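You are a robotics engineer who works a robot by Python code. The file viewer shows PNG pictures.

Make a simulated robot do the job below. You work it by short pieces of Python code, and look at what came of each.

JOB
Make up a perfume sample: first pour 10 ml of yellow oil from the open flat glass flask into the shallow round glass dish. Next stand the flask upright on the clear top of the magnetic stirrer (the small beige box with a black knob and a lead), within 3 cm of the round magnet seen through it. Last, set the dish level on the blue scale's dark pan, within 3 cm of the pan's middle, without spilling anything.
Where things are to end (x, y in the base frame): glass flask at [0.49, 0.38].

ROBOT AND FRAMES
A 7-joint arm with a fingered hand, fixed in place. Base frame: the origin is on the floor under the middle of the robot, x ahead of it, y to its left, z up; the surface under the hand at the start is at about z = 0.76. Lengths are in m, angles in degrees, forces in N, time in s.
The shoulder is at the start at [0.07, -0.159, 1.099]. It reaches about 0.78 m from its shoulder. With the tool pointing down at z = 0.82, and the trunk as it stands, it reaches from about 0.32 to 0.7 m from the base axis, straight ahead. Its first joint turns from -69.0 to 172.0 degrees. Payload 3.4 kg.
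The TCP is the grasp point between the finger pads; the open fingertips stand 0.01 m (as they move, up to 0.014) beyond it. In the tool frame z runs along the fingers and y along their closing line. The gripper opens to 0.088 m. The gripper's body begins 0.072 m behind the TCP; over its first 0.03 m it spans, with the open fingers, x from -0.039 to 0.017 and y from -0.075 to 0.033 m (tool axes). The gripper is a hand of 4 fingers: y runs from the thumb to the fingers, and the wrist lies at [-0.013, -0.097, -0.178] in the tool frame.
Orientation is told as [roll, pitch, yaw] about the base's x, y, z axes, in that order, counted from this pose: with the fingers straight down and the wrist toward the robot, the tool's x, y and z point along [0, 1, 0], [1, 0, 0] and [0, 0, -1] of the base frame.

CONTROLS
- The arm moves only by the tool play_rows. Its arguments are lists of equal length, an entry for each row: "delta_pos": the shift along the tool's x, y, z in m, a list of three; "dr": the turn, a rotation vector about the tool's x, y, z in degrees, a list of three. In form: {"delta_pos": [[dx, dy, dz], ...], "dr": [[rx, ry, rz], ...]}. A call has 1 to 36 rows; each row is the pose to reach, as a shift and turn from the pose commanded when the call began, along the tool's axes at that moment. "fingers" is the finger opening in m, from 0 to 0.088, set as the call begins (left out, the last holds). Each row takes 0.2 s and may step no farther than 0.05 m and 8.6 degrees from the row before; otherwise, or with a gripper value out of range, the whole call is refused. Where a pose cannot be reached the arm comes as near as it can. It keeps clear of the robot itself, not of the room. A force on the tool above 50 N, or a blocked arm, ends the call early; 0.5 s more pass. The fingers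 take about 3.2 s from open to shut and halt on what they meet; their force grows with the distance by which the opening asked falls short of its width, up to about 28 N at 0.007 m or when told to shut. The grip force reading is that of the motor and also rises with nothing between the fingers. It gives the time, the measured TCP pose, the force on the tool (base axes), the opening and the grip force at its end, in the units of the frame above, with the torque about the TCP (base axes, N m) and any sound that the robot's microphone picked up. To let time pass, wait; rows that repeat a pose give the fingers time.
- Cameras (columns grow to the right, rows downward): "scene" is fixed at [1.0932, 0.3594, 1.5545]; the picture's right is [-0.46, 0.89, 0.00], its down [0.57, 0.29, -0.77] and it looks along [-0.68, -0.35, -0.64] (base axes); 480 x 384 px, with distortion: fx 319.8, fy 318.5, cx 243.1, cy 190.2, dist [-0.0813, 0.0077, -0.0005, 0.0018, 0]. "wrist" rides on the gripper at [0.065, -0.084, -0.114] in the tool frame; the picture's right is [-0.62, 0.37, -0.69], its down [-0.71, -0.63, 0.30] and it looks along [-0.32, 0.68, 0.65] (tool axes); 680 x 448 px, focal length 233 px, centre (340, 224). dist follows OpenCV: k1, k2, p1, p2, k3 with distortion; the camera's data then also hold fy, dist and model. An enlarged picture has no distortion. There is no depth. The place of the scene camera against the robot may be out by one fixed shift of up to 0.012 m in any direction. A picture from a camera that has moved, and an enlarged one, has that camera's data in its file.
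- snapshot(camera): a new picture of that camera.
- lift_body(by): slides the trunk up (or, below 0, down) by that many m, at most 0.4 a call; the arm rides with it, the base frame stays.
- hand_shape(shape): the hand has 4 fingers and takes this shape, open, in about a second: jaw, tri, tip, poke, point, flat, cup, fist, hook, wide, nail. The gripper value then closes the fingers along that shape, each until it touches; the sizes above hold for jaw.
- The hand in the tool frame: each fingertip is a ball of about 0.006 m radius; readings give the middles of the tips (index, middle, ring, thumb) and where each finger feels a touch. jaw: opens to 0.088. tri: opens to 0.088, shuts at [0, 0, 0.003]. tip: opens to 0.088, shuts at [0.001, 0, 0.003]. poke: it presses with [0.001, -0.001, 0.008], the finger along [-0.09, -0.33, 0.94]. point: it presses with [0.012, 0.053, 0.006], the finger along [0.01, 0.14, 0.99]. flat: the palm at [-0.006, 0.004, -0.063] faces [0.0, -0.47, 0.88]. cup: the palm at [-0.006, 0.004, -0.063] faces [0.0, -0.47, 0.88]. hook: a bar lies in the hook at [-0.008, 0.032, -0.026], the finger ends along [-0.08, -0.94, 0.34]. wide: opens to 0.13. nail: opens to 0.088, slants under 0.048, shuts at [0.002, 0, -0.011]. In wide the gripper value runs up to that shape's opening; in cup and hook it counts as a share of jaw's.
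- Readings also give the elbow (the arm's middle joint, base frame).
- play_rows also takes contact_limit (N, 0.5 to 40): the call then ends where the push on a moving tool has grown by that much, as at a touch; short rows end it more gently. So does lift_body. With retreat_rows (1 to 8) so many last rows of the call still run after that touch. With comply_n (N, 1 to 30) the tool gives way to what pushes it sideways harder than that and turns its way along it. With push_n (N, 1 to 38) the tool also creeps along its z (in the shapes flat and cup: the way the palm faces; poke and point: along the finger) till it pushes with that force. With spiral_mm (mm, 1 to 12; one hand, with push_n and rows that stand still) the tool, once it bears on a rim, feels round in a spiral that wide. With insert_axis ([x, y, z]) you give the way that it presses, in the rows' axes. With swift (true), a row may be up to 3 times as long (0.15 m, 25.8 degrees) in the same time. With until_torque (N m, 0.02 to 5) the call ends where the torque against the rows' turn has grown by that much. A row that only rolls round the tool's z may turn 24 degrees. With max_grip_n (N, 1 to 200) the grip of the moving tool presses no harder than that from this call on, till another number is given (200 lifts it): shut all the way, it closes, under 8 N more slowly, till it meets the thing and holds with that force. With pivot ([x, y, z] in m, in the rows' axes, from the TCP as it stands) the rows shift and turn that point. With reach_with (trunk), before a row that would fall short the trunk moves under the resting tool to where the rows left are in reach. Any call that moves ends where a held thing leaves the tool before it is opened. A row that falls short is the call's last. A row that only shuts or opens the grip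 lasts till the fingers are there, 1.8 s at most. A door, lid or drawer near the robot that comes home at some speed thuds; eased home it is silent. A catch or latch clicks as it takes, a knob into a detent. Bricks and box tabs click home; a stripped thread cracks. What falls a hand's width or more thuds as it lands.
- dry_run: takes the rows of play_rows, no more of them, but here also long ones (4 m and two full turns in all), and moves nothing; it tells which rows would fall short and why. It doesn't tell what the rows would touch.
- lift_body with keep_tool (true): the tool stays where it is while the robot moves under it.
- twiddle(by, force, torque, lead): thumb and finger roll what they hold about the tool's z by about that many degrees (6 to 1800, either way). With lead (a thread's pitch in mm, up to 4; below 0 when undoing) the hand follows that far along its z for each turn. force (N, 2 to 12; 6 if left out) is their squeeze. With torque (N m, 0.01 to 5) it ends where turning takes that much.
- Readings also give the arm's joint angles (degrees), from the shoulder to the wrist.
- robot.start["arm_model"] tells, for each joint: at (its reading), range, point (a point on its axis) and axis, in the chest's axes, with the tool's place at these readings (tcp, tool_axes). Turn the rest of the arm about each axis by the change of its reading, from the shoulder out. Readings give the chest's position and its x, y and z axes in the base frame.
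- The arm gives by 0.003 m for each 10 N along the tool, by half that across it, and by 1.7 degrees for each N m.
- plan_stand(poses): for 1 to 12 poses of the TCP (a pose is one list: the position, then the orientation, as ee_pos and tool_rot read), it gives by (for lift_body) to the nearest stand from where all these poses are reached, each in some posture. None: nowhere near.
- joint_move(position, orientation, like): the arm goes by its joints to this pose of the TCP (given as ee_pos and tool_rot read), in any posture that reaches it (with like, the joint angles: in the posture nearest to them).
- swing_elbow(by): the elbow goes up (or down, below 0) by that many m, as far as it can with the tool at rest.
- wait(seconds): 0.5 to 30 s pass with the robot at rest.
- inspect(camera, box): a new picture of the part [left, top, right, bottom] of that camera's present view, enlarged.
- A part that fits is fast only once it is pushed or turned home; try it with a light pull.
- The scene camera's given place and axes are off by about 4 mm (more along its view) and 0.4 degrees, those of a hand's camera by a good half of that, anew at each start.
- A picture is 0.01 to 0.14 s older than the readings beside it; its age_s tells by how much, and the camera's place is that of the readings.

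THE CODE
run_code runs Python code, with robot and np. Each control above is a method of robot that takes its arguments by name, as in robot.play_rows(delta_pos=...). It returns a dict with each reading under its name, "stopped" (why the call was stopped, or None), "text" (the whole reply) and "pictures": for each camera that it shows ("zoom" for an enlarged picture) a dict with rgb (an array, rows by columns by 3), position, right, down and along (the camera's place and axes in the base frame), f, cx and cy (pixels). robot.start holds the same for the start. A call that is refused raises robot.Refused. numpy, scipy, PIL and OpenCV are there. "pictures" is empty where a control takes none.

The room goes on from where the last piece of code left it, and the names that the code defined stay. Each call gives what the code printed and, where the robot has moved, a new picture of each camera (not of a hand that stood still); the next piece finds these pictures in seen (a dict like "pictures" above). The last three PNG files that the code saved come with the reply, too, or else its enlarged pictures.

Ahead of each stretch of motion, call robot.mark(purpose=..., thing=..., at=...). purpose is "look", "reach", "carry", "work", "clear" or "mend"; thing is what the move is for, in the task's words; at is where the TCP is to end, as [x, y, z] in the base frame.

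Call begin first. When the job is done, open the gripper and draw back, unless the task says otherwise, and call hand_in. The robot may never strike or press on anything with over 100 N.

Request:
begin()

```text
The code runs in /workdir/runs/start0.
time_s: 0.0
ee_pos: [0.4324, -0.3381, 1.1178]
tool_rot: [0.0, 0.0, 0.0]
ft_force: [-0.6, -0.1, 0.1]
moment: [0.0, 0.01, 0.02]
grip_width: 0.0877
grip_force: 0.0
shape: jaw
fingertips: [[0.0052, 0.0488, 0.0027], [-0.0092, 0.0501, 0.003], [-0.0231, 0.0501, 0.0004], [0.0004, -0.0503, 0.0014]]
joint angles: [163.3, -12.9, -51.1, 108.1, -120.8, 55.7, 107.1]
elbow: [0.1701, -0.1172, 1.3604]
trunk travel left (down, up): [-0.721, 0.119]
chest position: [-0.0003, -0.0017, 1.0984]
chest axes: [[1.0, 0.0, -0.0003], [0.0, 1.0, 0.001], [0.0003, -0.001, 1.0]]
at 0 s; pictures: scene, wrist
```

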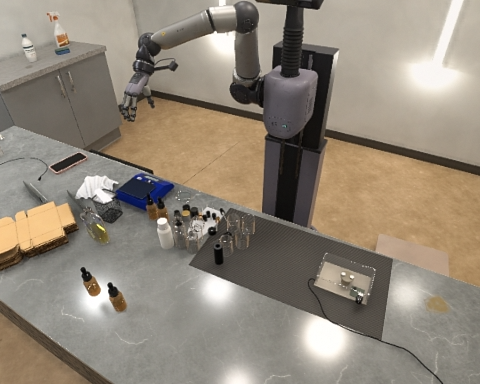

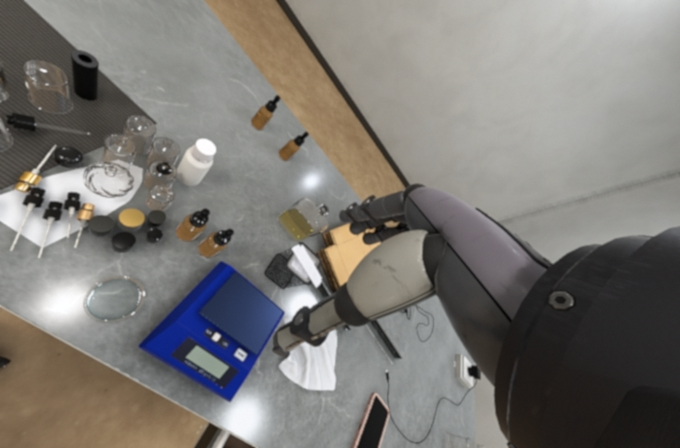

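```python
import json
from PIL import Image
print({k:v for k,v in robot.start.items() if k not in('pictures','text')})
for k,p in robot.start['pictures'].items():
    print(k,{a:b for a,b in p.items() if a!='rgb'})
Z={}
def insp(name,cam,box):
    r=robot.inspect(camera=cam,box=box)
    p=r['pictures']['zoom']; Z[name]=p
    Image.fromarray(p['rgb']).save(name+'.png')
    print(name,p['rgb'].shape,{a:b for a,b in p.items() if a!='rgb'})
    return p
insp('s_flask','scene',[60,190,140,254])
insp('s_dish','scene',[110,160,210,240])
insp('s_stir','scene',[305,245,385,309])
```

```text
{'stopped': None, 'time_s': 0.0, 'ee_pos': [0.4324, -0.3381, 1.1178], 'tool_rot': [0.0, 0.0, 0.0], 'ft_force': [-0.6, -0.1, 0.1], 'moment': [0.0, 0.01, 0.02], 'grip_width': 0.0877, 'grip_force': 0.0, 'shape': 'jaw', 'fingertips': [[0.0052, 0.0488, 0.0027], [-0.0092, 0.0501, 0.003], [-0.0231, 0.0501, 0.0004], [0.0004, -0.0503, 0.0014]], 'joint angles': [163.3, -12.9, -51.1, 108.1, -120.8, 55.7, 107.1], 'elbow': [0.1701, -0.1172, 1.3604], 'trunk travel left (down, up)': [-0.721, 0.119], 'chest position': [-0.0003, -0.0017, 1.0984], 'chest axes': [[1.0, 0.0, -0.0003], [0.0, 1.0, 0.001], [0.0003, -0.001, 1.0]], 'arm_model': {'at': [163.29, -12.91, -51.06, 108.1, -120.78, 55.74, 107.06], 'range': [[-66.0, 170.0], [-23.0, 147.0], [-147.0, 147.0], [2.0, 144.0], [-164.0, 164.0], [-115.0, 115.0], [-172.0, 172.0]], 'point': [[0.0697, -0.091, 0.0004], [0.0697, -0.1576, 0.0005], [0.0932, -0.1388, 0.0788], [0.1666, -0.1165, 0.2612], [0.2299, -0.1911, 0.2581], [0.3357, -0.3482, 0.198], [0.3688, -0.3482, 0.1541]], 'axis': [[0.0, -1.0, 0.001], [0.9579, -0.0003, -0.2872], [0.28, 0.2245, 0.9334], [0.7047, 0.6122, -0.3586], [0.5327, -0.7904, -0.3025], [0.7633, 0.2942, 0.5752], [0.6021, -0.0009, -0.7984]], 'slides':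 [False, False, False, False, False, False, False], 'tcp': [0.4327, -0.3358, 0.0202], 'tool_axes': [[-0.0001, 1.0, -0.0013], [1.0, 0.0001, 0.0003], [0.0003, -0.0013, -1.0]]}}
scene {'position': array([1.0932, 0.3594, 1.5545]), 'right': array([-0.4606,  0.8876,  0.    ]), 'down': array([ 0.5681,  0.2947, -0.7684]), 'along': array([-0.6821, -0.3539, -0.64  ]), 'f': 319.8, 'cx': 243.1, 'cy': 190.2, 'fy': 318.5, 'dist': array([-0.0813,  0.0077, -0.0005,  0.0018,  0.    ]), 'model': 'radial', 'age_s': 0.086}
wrist {'position': array([ 0.3489, -0.2731,  1.2314]), 'right': array([ 0.3679, -0.6211,  0.692 ]), 'down': array([-0.6301, -0.7138, -0.3057]), 'along': array([ 0.6838, -0.3236, -0.654 ]), 'f': 232.6, 'cx': 340.0, 'cy': 224.0, 'age_s': 0.034}
s_flask (384, 480, 3) {'position': array([1.0932, 0.3594, 1.5545]), 'right': array([-0.4606,  0.8876,  0.    ]), 'down': array([ 0.5681,  0.2947, -0.7684]), 'along': array([-0.6821, -0.3539, -0.64  ]), 'f': 1796.5, 'cx': 1065.3, 'cy': 6.1, 'age_s': 0.086}
s_dish (384, 480, 3) {'position': array([1.0932, 0.3594, 1.5545]), 'right': array([-0.4606,  0.8876,  0.    ]), 'down': array([ 0.5681,  0.2947, -0.7684]), 'along': array([-0.6821, -0.3539, -0.64  ]), 'f': 1497.3, 'cx': 635.2, 'cy': 144.9, 'age_s': 0.086}
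s_stir (384, 480, 3) {'position': array([1.0932, 0.3594, 1.5545]), 'right': array([-0.4606,  0.8876,  0.    ]), 'down': array([ 0.5681,  0.2947, -0.7684]), 'along': array([-0.6821, -0.3539, -0.64  ]), 'f': 1824.6, 'cx': -352.9, 'cy': -315.8, 'age_s': 0.086}
at 0 s; pictures: s_flask.png, s_dish.png, s_stir.png
```

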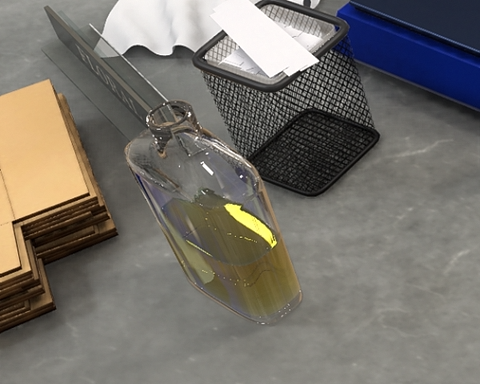

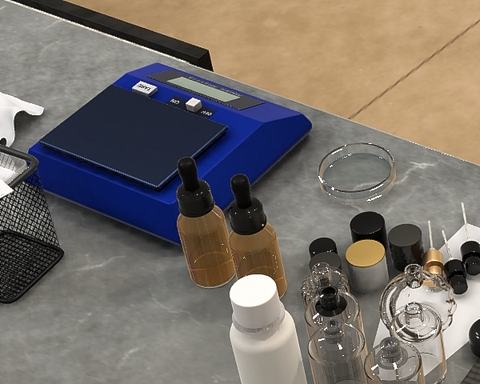

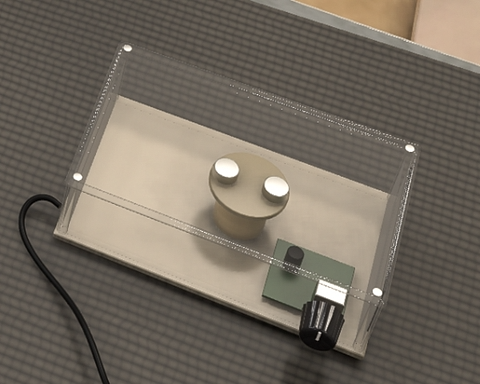

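```python
insp('w_flask','wrist',[260,180,360,260])
insp('w_dish','wrist',[70,260,170,340])
insp('w_scale','wrist',[130,250,330,410])
```

```text
w_flask (448, 680, 3) {'position': array([ 0.3489, -0.2731,  1.2314]), 'right': array([ 0.3679, -0.6211,  0.692 ]), 'down': array([-0.6301, -0.7138, -0.3057]), 'along': array([ 0.6838, -0.3236, -0.654 ]), 'f': 1302.7, 'cx': 508.0, 'cy': 246.4, 'age_s': 0.034}
w_dish (448, 680, 3) {'position': array([ 0.3489, -0.2731,  1.2314]), 'right': array([ 0.3679, -0.6211,  0.692 ]), 'down': array([-0.6301, -0.7138, -0.3057]), 'along': array([ 0.6838, -0.3236, -0.654 ]), 'f': 1302.7, 'cx': 1572.0, 'cy': -201.6, 'age_s': 0.034}
w_scale (448, 680, 3) {'position': array([ 0.3489, -0.2731,  1.2314]), 'right': array([ 0.3679, -0.6211,  0.692 ]), 'down': array([-0.6301, -0.7138, -0.3057]), 'along': array([ 0.6838, -0.3236, -0.654 ]), 'f': 651.3, 'cx': 648.0, 'cy': -72.8, 'age_s': 0.034}
at 0 s; pictures: w_flask.png, w_dish.png, w_scale.png
```

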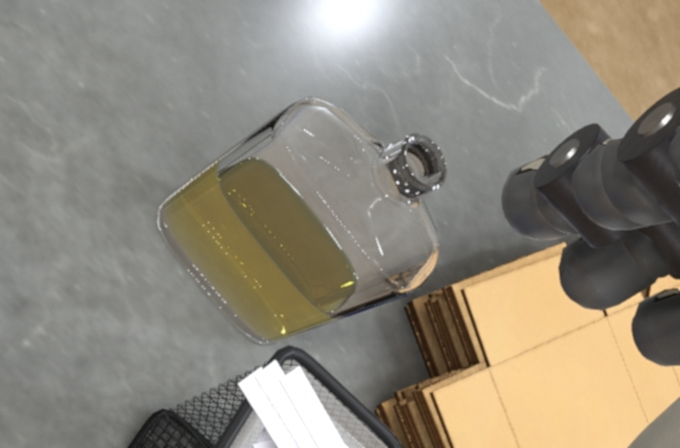

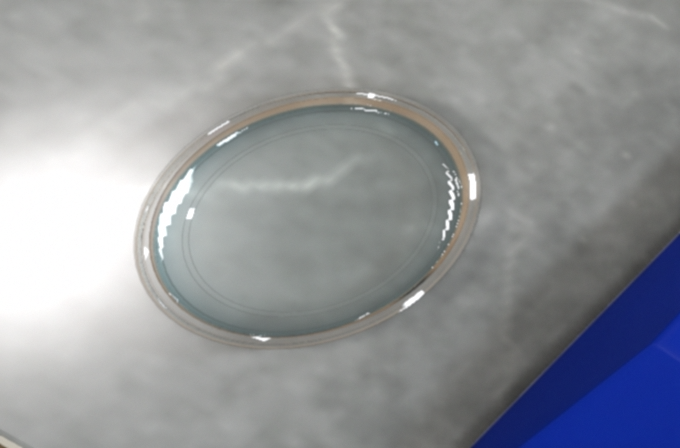

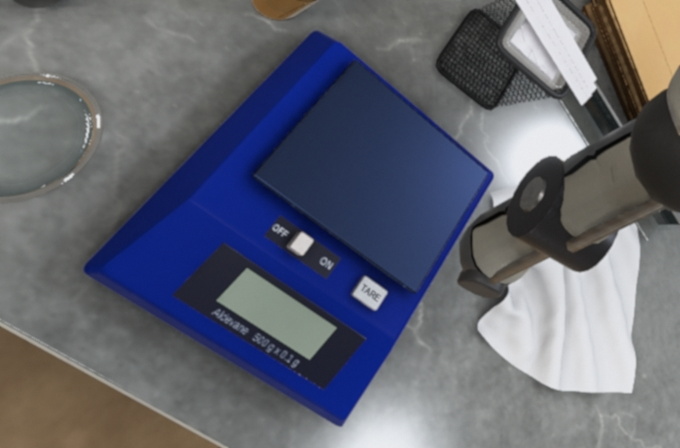

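```python
import cv2
from scipy.spatial.transform import Rotation as Rot
np.set_printoptions(precision=4,suppress=True)
def ray(p,u,v):
    if 'dist' in p:
        K=np.array([[p['f'],0,p['cx']],[0,p['fy'],p['cy']],[0,0,1]])
        x,y=cv2.undistortPoints(np.array([[[u,v]]],float),K,np.array(p['dist']))[0,0]
    else:
        x=(u-p['cx'])/p['f'];y=(v-p['cy'])/p['f']
    d=np.array(p['along'])+x*np.array(p['right'])+y*np.array(p['down'])
    return np.array(p['position']),d/np.linalg.norm(d)
def onz(p,u,v,z):
    o,d=ray(p,u,v);return o+d*(z-o[2])/d[2]
def tri(*obs):
    A=np.zeros((3,3));b=np.zeros(3);rs=[]
    for p,u,v in obs:
        o,d=ray(p,u,v);M=np.eye(3)-np.outer(d,d);A+=M;b+=M@o;rs.append((o,M))
    x=np.linalg.solve(A,b)
    return x,[round(float(np.linalg.norm(M@(x-o))),4) for o,M in rs]
def proj(p,X):
    X=np.atleast_2d(X)-p['position']
    z=X@p['along'];x=X@p['right']/z;y=X@p['down']/z
    if 'dist' in p:
        k1,k2,p1,p2,k3=p['dist'];r=x*x+y*y
        x,y=x*(1+k1*r+k2*r*r)+2*p1*x*y+p2*(r+2*x*x),y*(1+k1*r+k2*r*r)+p1*(r+2*y*y)+2*p2*x*y
    return np.c_[p['cx']+p['f']*x,p['cy']+p.get('fy',p['f'])*y]
print('mouth',tri((Z['s_flask'],169,114),(Z['w_flask'],424,161)))
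print('pan c1',tri((Z['s_dish'],228,123),(Z['w_scale'],255,175)))
print('pan c2',tri((Z['s_dish'],157,187),(Z['w_scale'],355,61)))
print('pan c3',tri((Z['s_dish'],39,141),(Z['w_scale'],492,175)))
print('pan c4',tri((Z['s_dish'],113,85),(Z['w_scale'],416,290)))
print('tare',tri((Z['s_dish'],144,88),(Z['w_scale'],371,293)))
print('switch',tri((Z['s_dish'],193,102),(Z['w_scale'],302,243)))
print('dish',tri((Z['s_dish'],357,169),(Z['w_dish'],308,220)))
for z in (0.76,0.78,0.8,0.82,0.84): print(z,onz(Z['s_stir'],250,181,z), [onz(Z['s_stir'],u,v,z) for u,v in[(127,48),(410,148),(377,292),(77,177)]])
print([onz(Z['s_stir'],u,v,0.765) for u,v in[(120,95),(391,193),(364,358),(54,236)]])
insp('s_left','scene',[0,150,240,342])
insp('s_right','scene',[210,170,450,362])
insp('w_mid','wrist',[0,60,340,360])
```

```text
mouth (array([ 0.6928, -0.3884,  0.8975]), [0.0013, 0.0013])
pan c1 (array([ 0.4265, -0.3498,  0.8122]), [0.0013, 0.0013])
pan c2 (array([ 0.5083, -0.3508,  0.8086]), [0.0009, 0.0009])
pan c3 (array([ 0.5082, -0.4723,  0.8083]), [0.0026, 0.0026])
pan c4 (array([ 0.4276, -0.4687,  0.8092]), [0.0016, 0.0016])
tare (array([ 0.4146, -0.4478,  0.8042]), [0.0009, 0.0009])
switch (array([ 0.4146, -0.3953,  0.8085]), [0.0007, 0.0007])
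dish (array([ 0.3885, -0.2575,  0.7717]), [0.0001, 0.0001])
0.76 [0.4574 0.3778 0.76  ] [array([0.4021, 0.2976, 0.76  ]), array([0.3986, 0.447 , 0.76  ]), array([0.4928, 0.4475, 0.76  ]), array([0.4959, 0.2983, 0.76  ])]
0.78 [0.4734 0.3773 0.78  ] [array([0.4195, 0.2992, 0.78  ]), array([0.4161, 0.4448, 0.78  ]), array([0.5079, 0.4453, 0.78  ]), array([0.5109, 0.2998, 0.78  ])]
0.8 [0.4894 0.3768 0.8   ] [array([0.4369, 0.3007, 0.8   ]), array([0.4336, 0.4426, 0.8   ]), array([0.523 , 0.4431, 0.8   ]), array([0.526 , 0.3014, 0.8   ])]
0.82 [0.5054 0.3764 0.82  ] [array([0.4543, 0.3023, 0.82  ]), array([0.4511, 0.4404, 0.82  ]), array([0.5381, 0.4408, 0.82  ]), array([0.541 , 0.3029, 0.82  ])]
0.84 [0.5214 0.3759 0.84  ] [array([0.4717, 0.3038, 0.84  ]), array([0.4685, 0.4382, 0.84  ]), array([0.5532, 0.4386, 0.84  ]), array([0.556 , 0.3045, 0.84  ])]
[array([0.4391, 0.3036, 0.765 ]), array([0.4357, 0.4427, 0.765 ]), array([0.5349, 0.448 , 0.765 ]), array([0.5384, 0.2989, 0.765 ])]
s_left (384, 480, 3) {'position': array([1.0932, 0.3594, 1.5545]), 'right': array([-0.4606,  0.8876,  0.    ]), 'down': array([ 0.5681,  0.2947, -0.7684]), 'along': array([-0.6821, -0.3539, -0.64  ]), 'f': 591.0, 'cx': 485.7, 'cy': 79.1, 'age_s': 0.086}
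s_right (384, 480, 3) {'position': array([1.0932, 0.3594, 1.5545]), 'right': array([-0.4606,  0.8876,  0.    ]), 'down': array([ 0.5681,  0.2947, -0.7684]), 'along': array([-0.6821, -0.3539, -0.64  ]), 'f': 601.3, 'cx': 66.0, 'cy': 39.3, 'age_s': 0.086}
w_mid (448, 680, 3) {'position': array([ 0.3489, -0.2731,  1.2314]), 'right': array([ 0.3679, -0.6211,  0.692 ]), 'down': array([-0.6301, -0.7138, -0.3057]), 'along': array([ 0.6838, -0.3236, -0.654 ]), 'f': 347.4, 'cx': 507.7, 'cy': 244.9, 'age_s': 0.034}
at 0 s; pictures: s_left.png, s_right.png, w_mid.png
```

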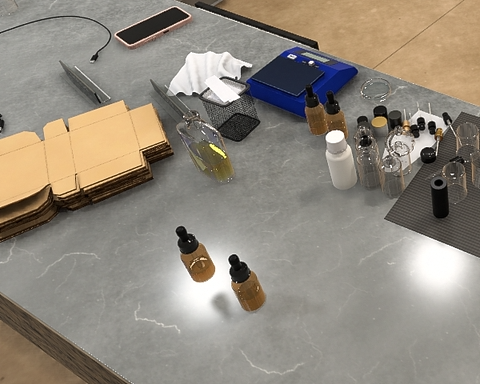

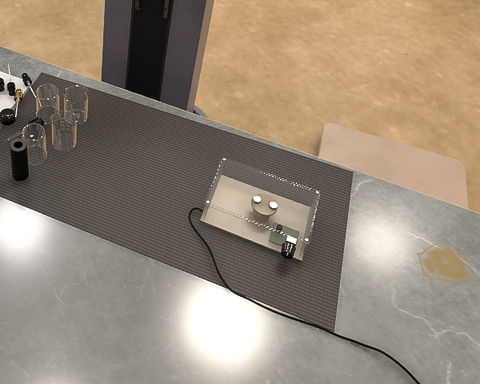

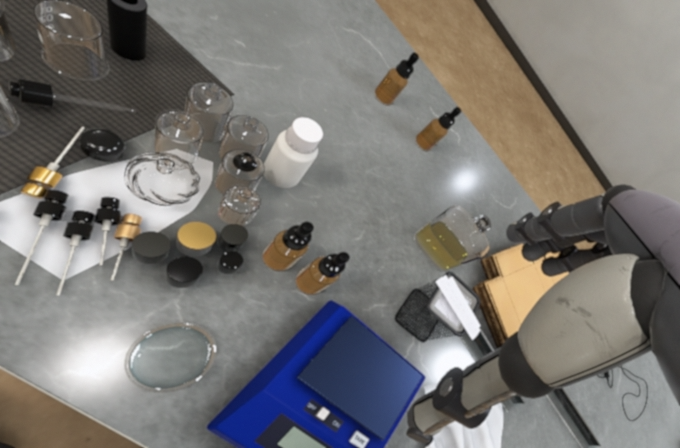

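```python
def insp(name,cam,box,sc=2,save=True):
    r=robot.inspect(camera=cam,box=box)
    p=dict(r['pictures']['zoom'])
    if sc!=1:
        p['rgb']=cv2.resize(p['rgb'],None,fx=sc,fy=sc,interpolation=cv2.INTER_CUBIC)
        p['f']*=sc;p['cx']=p['cx']*sc;p['cy']=p['cy']*sc
    Z[name]=p
    if save: Image.fromarray(p['rgb']).save(name+'.png')
    return p
insp('s_flask2','scene',[68,202,123,246])
insp('w_flask2','wrist',[270,190,346,248])
insp('s_dish2','scene',[168,180,208,212])
```

```text
at 0 s; pictures: s_flask2.png, w_flask2.png, s_dish2.png
```

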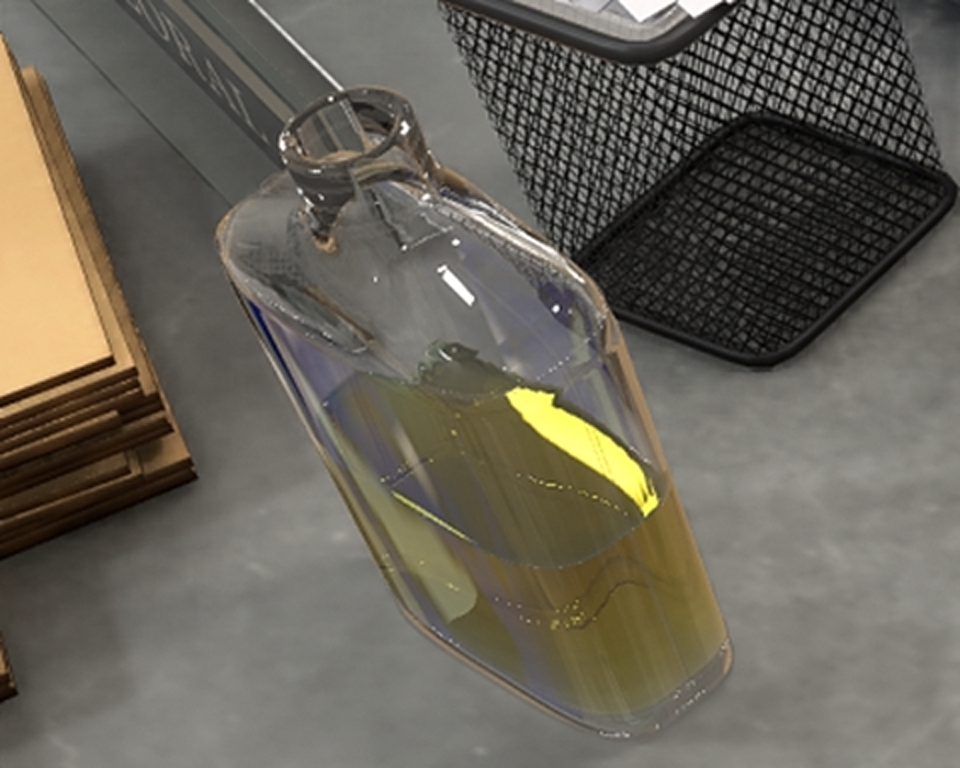

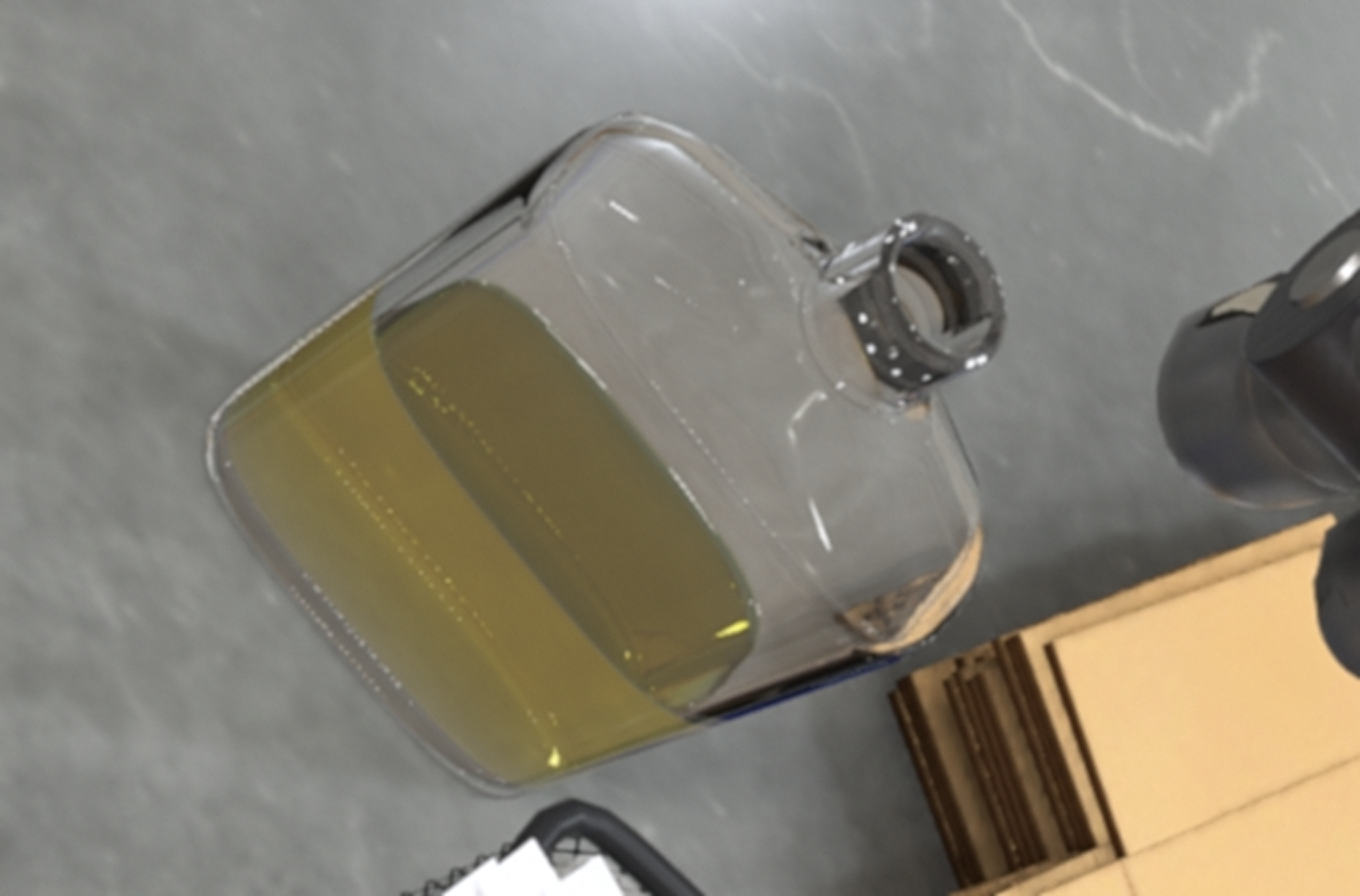

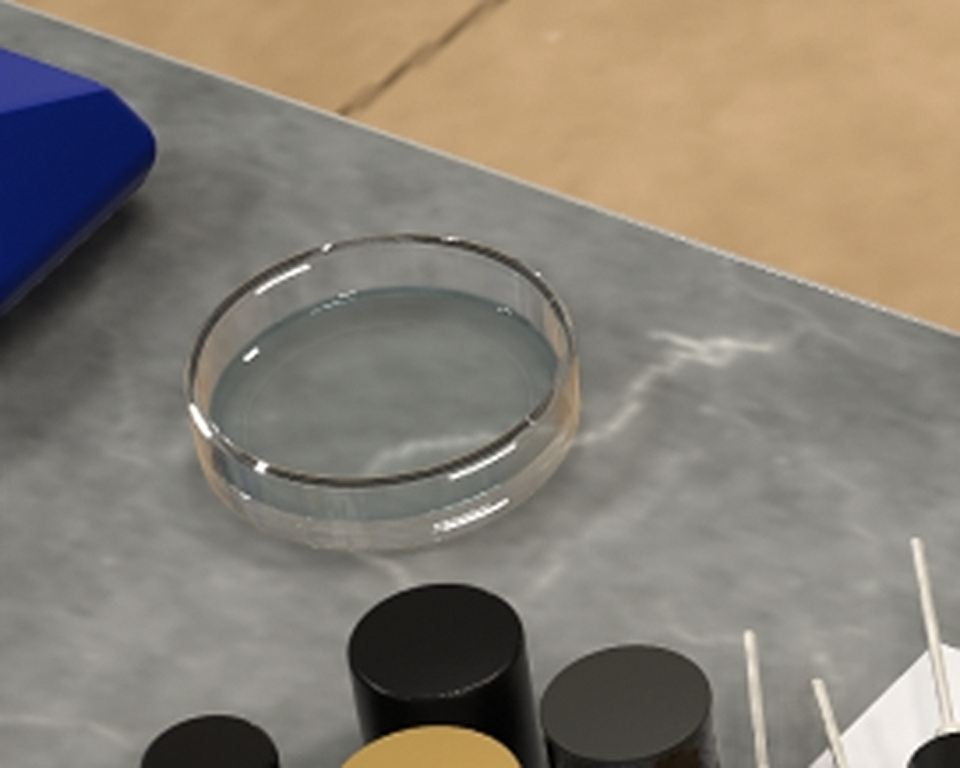

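```python
from scipy.optimize import least_squares
S=Z['s_flask2'];W=Z['w_flask2']
print('mouth',tri((S,346,129),(W,944,290)))
# table features
print('basket base corner',tri((S,765,368),(Z['w_scale'],477,8)),tri((S,958,190),(Z['w_scale'],436,64)))
print('vein',tri((Z['s_dish2'],690,348),(Z['w_dish'],330,10)))
# dish rim
D=Z['s_dish2']
rs=[(183,385),(205,324),(260,272),(330,242),(400,233),(470,240),(540,273),(579,345),(560,400),(500,450),(420,481),(340,490),(260,474),(205,436)]
rw=[(134,245),(150,190),(210,130),(290,97),(370,93),(440,118),(478,170),(470,235),(420,300),(350,335),(270,349),(200,337),(150,297)]
def f(q):
    r=[np.linalg.norm(onz(D,u,v,q[2])[:2]-q[:2])-q[3] for u,v in rs]
    r+=[np.linalg.norm(onz(Z['w_dish'],u,v,q[2])[:2]-q[:2])-q[3] for u,v in rw]
    return r
o=least_squares(f,[.388,-.257,.775,.03]);print('dish',o.x,np.abs(o.fun).max())
for z in(.77,.775,.78):
  for P,pts in((D,rs),(Z['w_dish'],rw)):
    o2=least_squares(lambda q:[np.linalg.norm(onz(P,u,v,z)[:2]-q[:2])-q[2] for u,v in pts],[.388,-.257,.03]);print(z,o2.x)
rb=[(200,475),(240,520),(300,546),(360,552),(440,542),(510,510),(560,468),(578,430)]
o3=least_squares(lambda q:[np.linalg.norm(onz(D,u,v,q[0])[:2]-o.x[:2])-o.x[3] for u,v in rb],[.76]);print('dish bottom',o3.x)
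# liquid outline
lw=[(378,335),(410,300),(460,280),(510,295),(560,342),(620,405),(680,480),(730,555),(756,615),(745,665),(700,703),(665,700),(600,650),(540,580),(480,510),(425,440),(390,380)]
ls=[(400,495),(440,525),(490,558),(540,568),(600,552),(640,522),(660,495),(645,460)]
def se(P,q):
    c,s=np.cos(q[2]),np.sin(q[2]);d=P[:2]-q[:2]
    a=d@[c,s];b=d@[-s,c]
    k=(abs(a/q[3])**q[5]+abs(b/q[4])**q[5])**(1/q[5])
    return np.hypot(a,b)*(1-1/k)
for z in(.80,.805,.81,.815,.82):
    o=least_squares(lambda q:[se(onz(W,u,v,z),q) for u,v in lw],[.693,-.388,1.4,.04,.018,3]);print(z,o.x,np.degrees(o.x[2]),np.abs(o.fun).max(),np.array([se(onz(S,u,v,z),o.x) for u,v in ls]))
```

```text
mouth (array([ 0.6929, -0.3884,  0.8973]), [0.0016, 0.0016])
basket base corner (array([ 0.6217, -0.4056,  0.7611]), [0.0017, 0.0017]) (array([ 0.5629, -0.407 ,  0.7619]), [0.0013, 0.0013])
vein (array([ 0.4076, -0.2086,  0.8066]), [0.0215, 0.0215])
dish [ 0.3897 -0.2578  0.7741  0.0308] 0.0011833715173194433
0.77 [ 0.3854 -0.2603  0.0311]
0.77 [ 0.3906 -0.2584  0.0309]
0.775 [ 0.3899 -0.2564  0.0309]
0.775 [ 0.3902 -0.2585  0.0306]
0.78 [ 0.3944 -0.2524  0.0307]
0.78 [ 0.3897 -0.2587  0.0303]
dish bottom [0.761]
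0.8 [ 0.7029 -0.3932  1.5045  0.0393  0.0176  3.2436] 86.20180909706069 0.001349622672349271 [-0.0288 -0.0258 -0.0211 -0.0108 -0.0022  0.0075  0.0145  0.0163]
0.805 [ 0.6988 -0.3918  1.5045  0.0389  0.0174  3.2436] 86.20180958915381 0.0013339802944004919 [-0.0134 -0.0114 -0.0116 -0.006   0.      0.0036  0.0089  0.0105]
0.81 [ 0.6947 -0.3904  1.5045  0.0384  0.0172  3.2436] 86.20180399412328 0.0013183395048683231 [-0.0036 -0.0029 -0.0002  0.0016  0.0043  0.0048  0.0053  0.0041]
0.815 [ 0.6906 -0.389   1.5045  0.0379  0.0169  3.2436] 86.20179753759223 0.0013026992778804502 [ 0.0031  0.0053  0.0098  0.011   0.0097  0.0088  0.0067 -0.0005]
0.82 [ 0.6865 -0.3876  1.5045  0.0375  0.0167  3.2436] 86.20180644194349 0.0012870541827663612 [0.0099 0.0132 0.0189 0.0204 0.017  0.0135 0.0107 0.001 ]
at 0 s; pictures: none, as the robot has not moved
```

```python
insp('s_bask','scene',[50,165,140,237])
insp('w_bask','wrist',[255,205,405,315])
insp('w_clut','wrist',[70,110,260,275])
```

```text
at 0 s; pictures: s_bask.png, w_bask.png, w_clut.png
```

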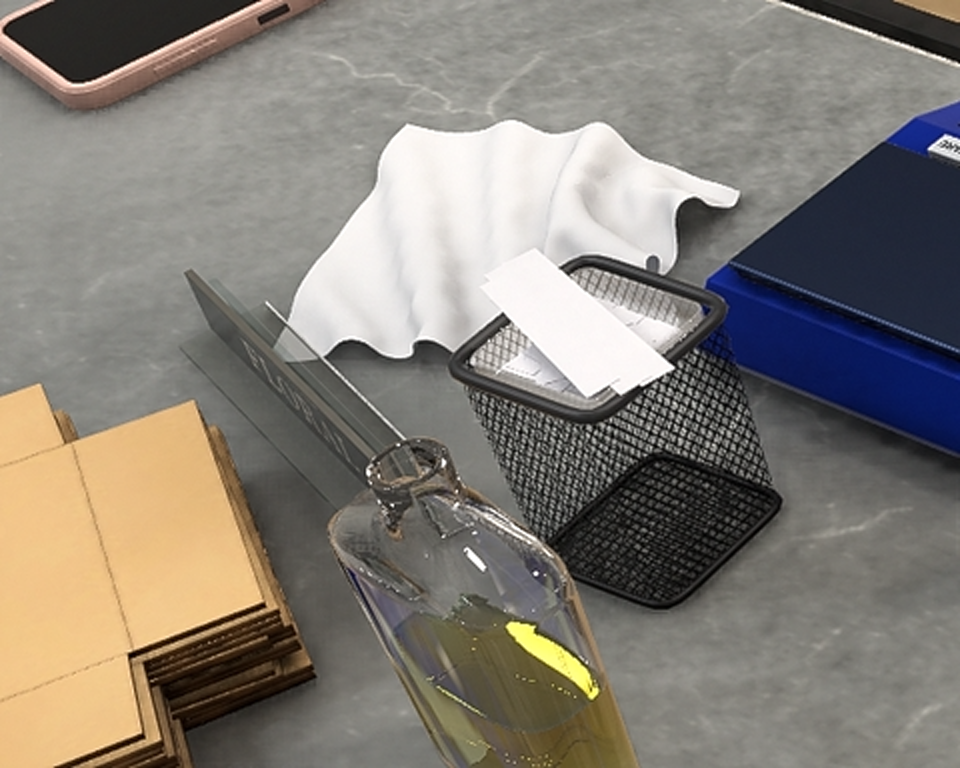

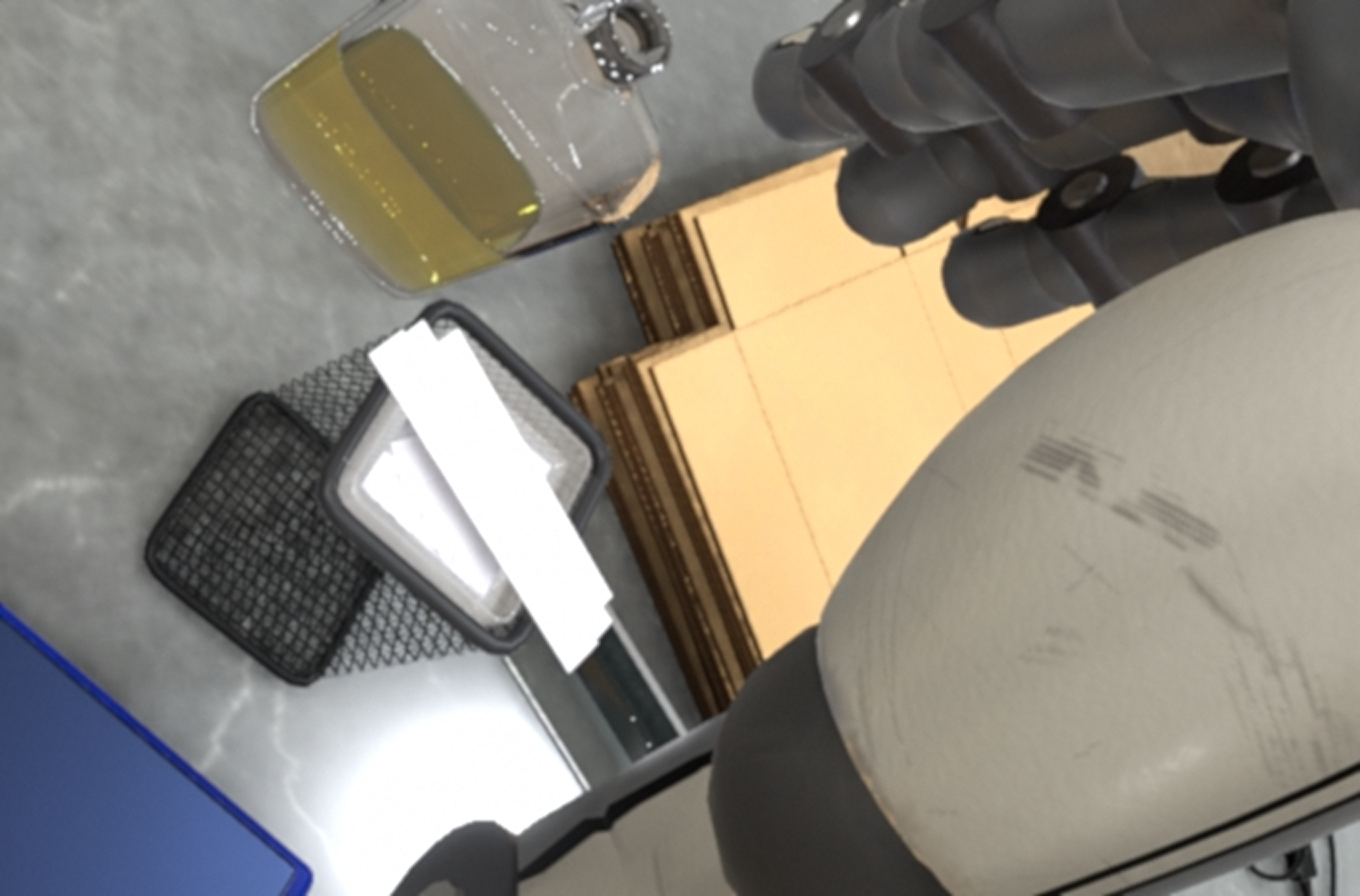

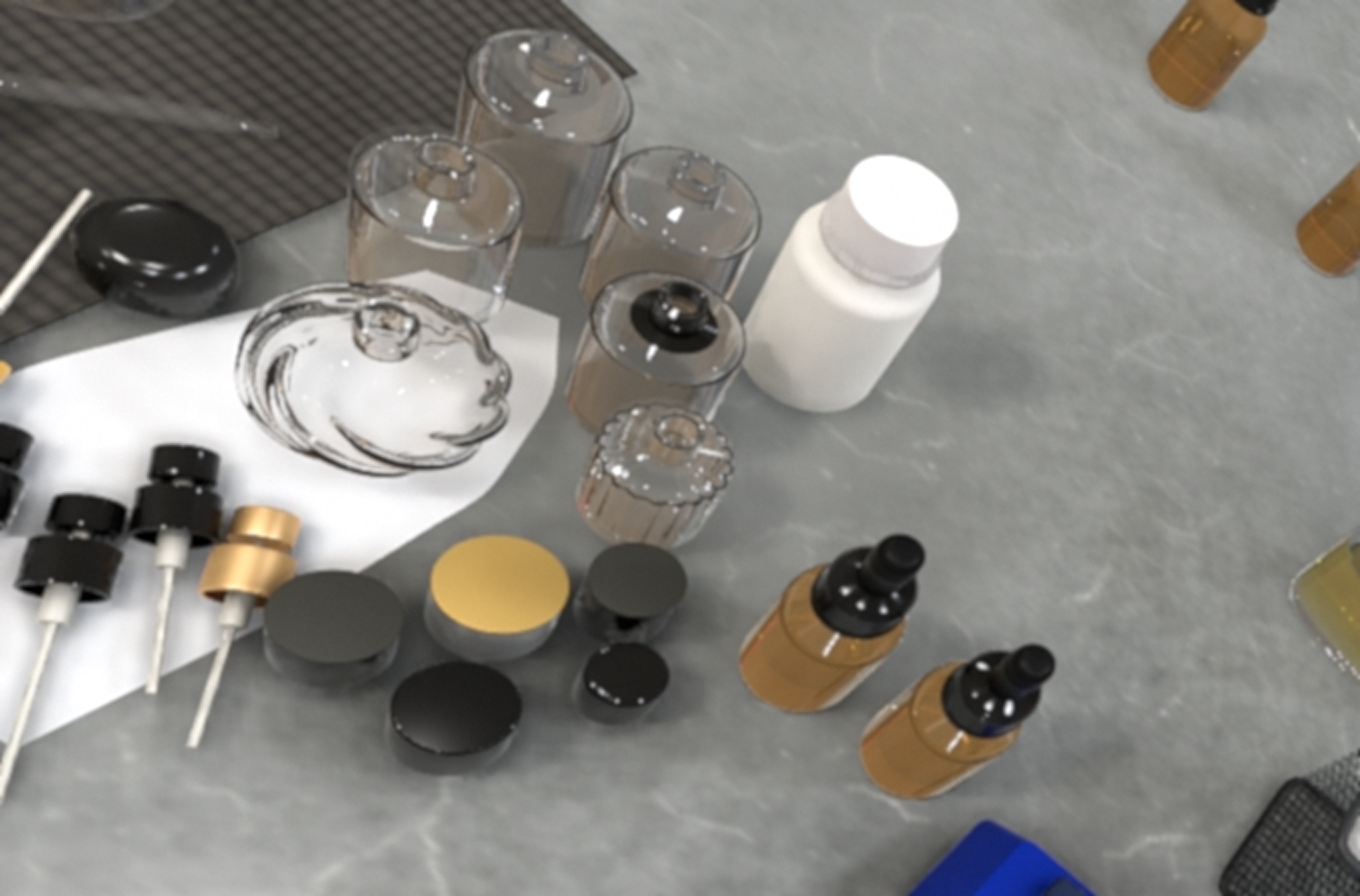

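```python
A=Z['s_bask'];B=Z['w_bask'];C=Z['w_clut'];E=Z['s_dish']
for n,a,b in [('bask top +x+y',(590,415),(442,308)),('bask top -x+y',(720,305),(330,495)),('bask +x-y',(456,368),(603,462)),('bask -x-y',(585,260),(505,645)),('strip1',(673,368),(369,354)),('strip2',(536,248),(569,672)),('strip3',(480,287),(611,597)),('card',(265,604),(655,370)),('card2',(129,654),(736,330))]:
    print(n,tri((A,*a),(B,*b)))
print('sign top',onz(A,188,272,.81),onz(A,188,272,.80),'sign base',onz(A,180,346,.763),onz(A,266,302,.763),onz(B,505,655,.763),onz(B,612,610,.80),onz(B,685,732,.80))
print('drop1',tri((E,186,160),(C,1032,665)));print('drop2',tri((E,239,178),(C,900,553)))
print('white',tri((E,254,290),(C,902,200)))
print('gold',tri((E,366,252),(C,500,583)));print('blk',tri((E,367,224),(C,455,708)));print('grey',tri((E,405,235),(C,333,615)));print('small',tri((E,322,247),(C,625,675)))
print('scale corner',tri((E,311,122),(Z['w_scale'],86,268)),tri((E,252,127),(Z['w_scale'],190,200)),tri((E,156,63),(Z['w_scale'],341,423)))
print('edge',onz(Z['w_scale'],0,325,.761),onz(Z['w_scale'],215,445,.761))
insp('s_hand','scene',[100,20,220,130])
insp('s_arm','scene',[100,0,340,192])
```

```text
bask top +x+y (array([ 0.6212, -0.4047,  0.8514]), [0.0006, 0.0006])
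bask top -x+y (array([ 0.5611, -0.4077,  0.8522]), [0.0013, 0.0013])
bask +x-y (array([ 0.6236, -0.4654,  0.8498]), [0.0018, 0.0018])
bask -x-y (array([ 0.5643, -0.4667,  0.8519]), [0.0011, 0.0011])
strip1 (array([ 0.594 , -0.3948,  0.8547]), [0.001, 0.001])
strip2 (array([ 0.5693, -0.4841,  0.8546]), [0.0014, 0.0014])
strip3 (array([ 0.5932, -0.4847,  0.8545]), [0.0013, 0.0013])
card (array([ 0.7009, -0.492 ,  0.7961]), [0.0023, 0.0023])
card2 (array([ 0.7372, -0.5108,  0.7969]), [0.0018, 0.0018])
sign top [ 0.6044 -0.6374  0.81  ] [ 0.5978 -0.6508  0.8   ] sign base [ 0.6048 -0.6661  0.763 ] [ 0.5721 -0.6586  0.763 ] [ 0.6134 -0.5151  0.763 ] [ 0.6266 -0.5192  0.8   ] [ 0.6144 -0.5603  0.8   ]
drop1 (array([ 0.5252, -0.2928,  0.8707]), [0.0006, 0.0006])
drop2 (array([ 0.5235, -0.2473,  0.8708]), [0.0007, 0.0007])
white (array([ 0.6059, -0.1694,  0.8708]), [0.0013, 0.0013])
gold (array([ 0.4785, -0.1839,  0.789 ]), [0.0011, 0.0011])
blk (array([ 0.4492, -0.2036,  0.7846]), [0.0005, 0.0005])
grey (array([ 0.4486, -0.1695,  0.7874]), [0.0008, 0.0008])
small (array([ 0.4826, -0.2212,  0.7813]), [0.0006, 0.0006])
scale corner (array([ 0.3602, -0.3246,  0.7749]), [0.0009, 0.0009]) (array([ 0.4061, -0.3394,  0.797 ]), [0.0033, 0.0033]) (array([ 0.3605, -0.4871,  0.7802]), [0.0004, 0.0004])
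edge [ 0.3283 -0.3167  0.761 ] [ 0.3275 -0.4388  0.761 ]
at 0 s; pictures: s_hand.png, s_arm.png
```

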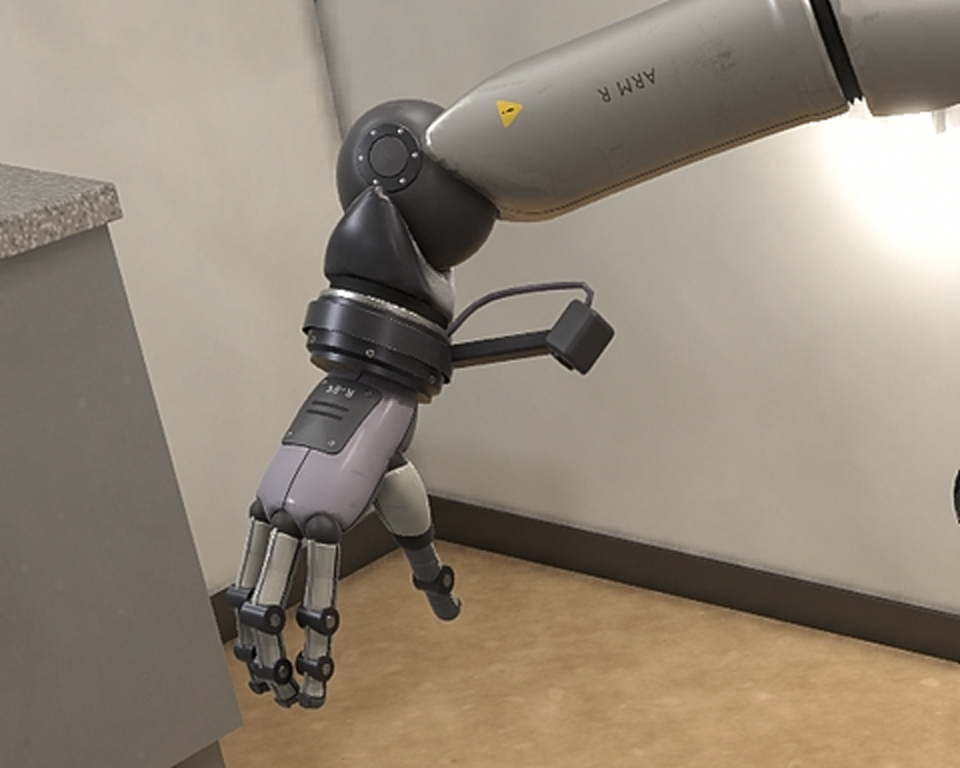

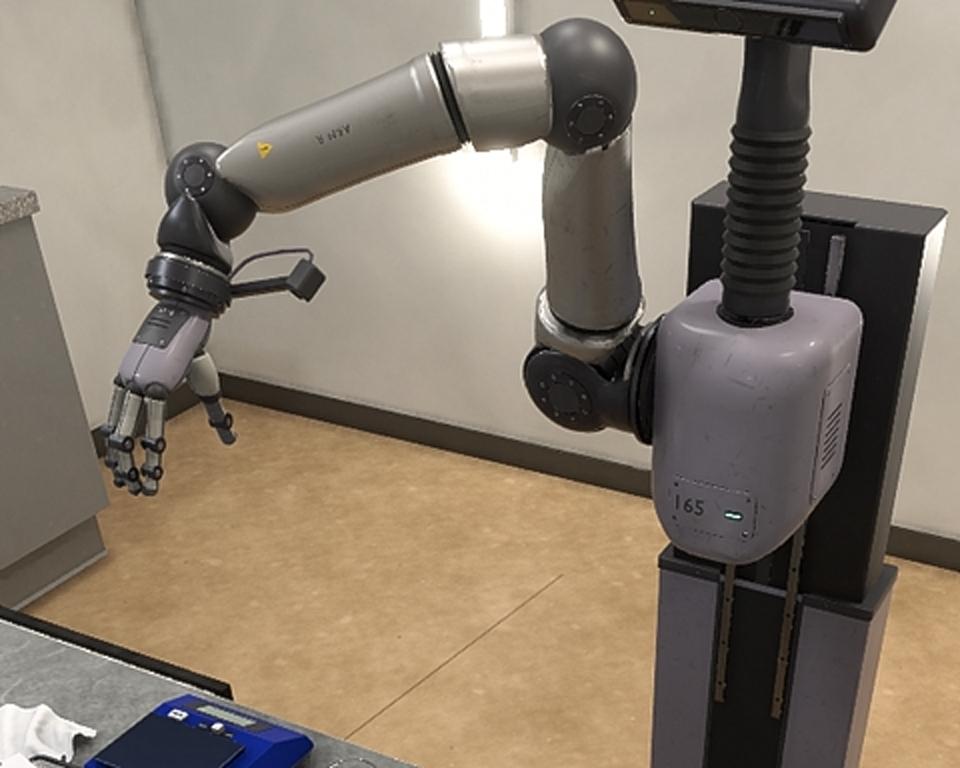

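```python
AM=robot.start['arm_model']
q0=np.array(AM['at']);PT=np.array(AM['point']);AX=np.array(AM['axis']);AX/=np.linalg.norm(AX,axis=1)[:,None];RG=np.array(AM['range'])
R0=np.array([[0,1,0],[1,0,0],[0,0,-1.]]).T
def fk(q,cz=1.0984):
    R=np.eye(3);t=np.zeros(3);pts=[]
    for i in range(7):
        pts.append(R@PT[i]+t)
        Ri=Rot.from_rotvec(AX[i]*np.radians(q[i]-q0[i])).as_matrix()
        t=R@(PT[i]-Ri@PT[i])+t;R=R@Ri
    c=np.array([-.0003,-.0017,cz])
    return R@np.array(AM['tcp'])+t+c,R@np.array(AM['tool_axes']).T,np.array(pts)+c
def rpy2R(r): return Rot.from_euler('xyz',r,degrees=True).as_matrix()@R0
def R2rpy(R): return Rot.from_matrix(R@R0.T).as_euler('xyz',degrees=True)
def ik(p,R,qi,cz=1.0984,w=1e-5):
    def f(q):
        a,B,_=fk(q,cz)
        return np.r_[a-p,0.2*Rot.from_matrix(B@R.T).as_rotvec(),w*(q-qi)]
    o=least_squares(f,np.clip(qi,RG[:,0]+.01,RG[:,1]-.01),bounds=(RG[:,0],RG[:,1]))
    return o.x,np.linalg.norm(o.fun[:6])
print(np.linalg.norm(PT[3]-PT[1]),np.linalg.norm(PT[5]-PT[3]))
def Rz(a): return Rot.from_euler('z',a,degrees=True).as_matrix()
def Rx(a): return Rot.from_euler('x',a,degrees=True).as_matrix()
def Ry(a): return Rot.from_euler('y',a,degrees=True).as_matrix()
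print(rpy2R([-45,0,0]))
for b in(35,45,50,55,60):
    g=[.693,-.385,.832,-b,0,-4]
    print(b,'grasp',robot.plan_stand(poses=[g])['text'])
    for ps in(90,105,120,135):
        r=robot.plan_stand(poses=[[.49,.378,.885,-b,0,ps]]);print('   ',ps,r['text'])
```

```text
0.28114642092688996 0.2937242584465914
[[ 0.      1.      0.    ]
 [ 0.7071  0.     -0.7071]
 [-0.7071  0.     -0.7071]]
35 grasp by: None
    90 by: None
    105 by: None
    120 by: None
    135 by: None
45 grasp by: -0.1
    90 by: None
    105 by: 0.0
    120 by: -0.1
    135 by: None
50 grasp by: -0.1
    90 by: None
    105 by: 0.0
    120 by: -0.1
    135 by: None
55 grasp by: -0.1
    90 by: None
    105 by: -0.1
    120 by: -0.1
    135 by: -0.1
60 grasp by: -0.1
    90 by: None
    105 by: -0.1
    120 by: -0.1
    135 by: -0.1
at 0 s; pictures: scene, wrist
```

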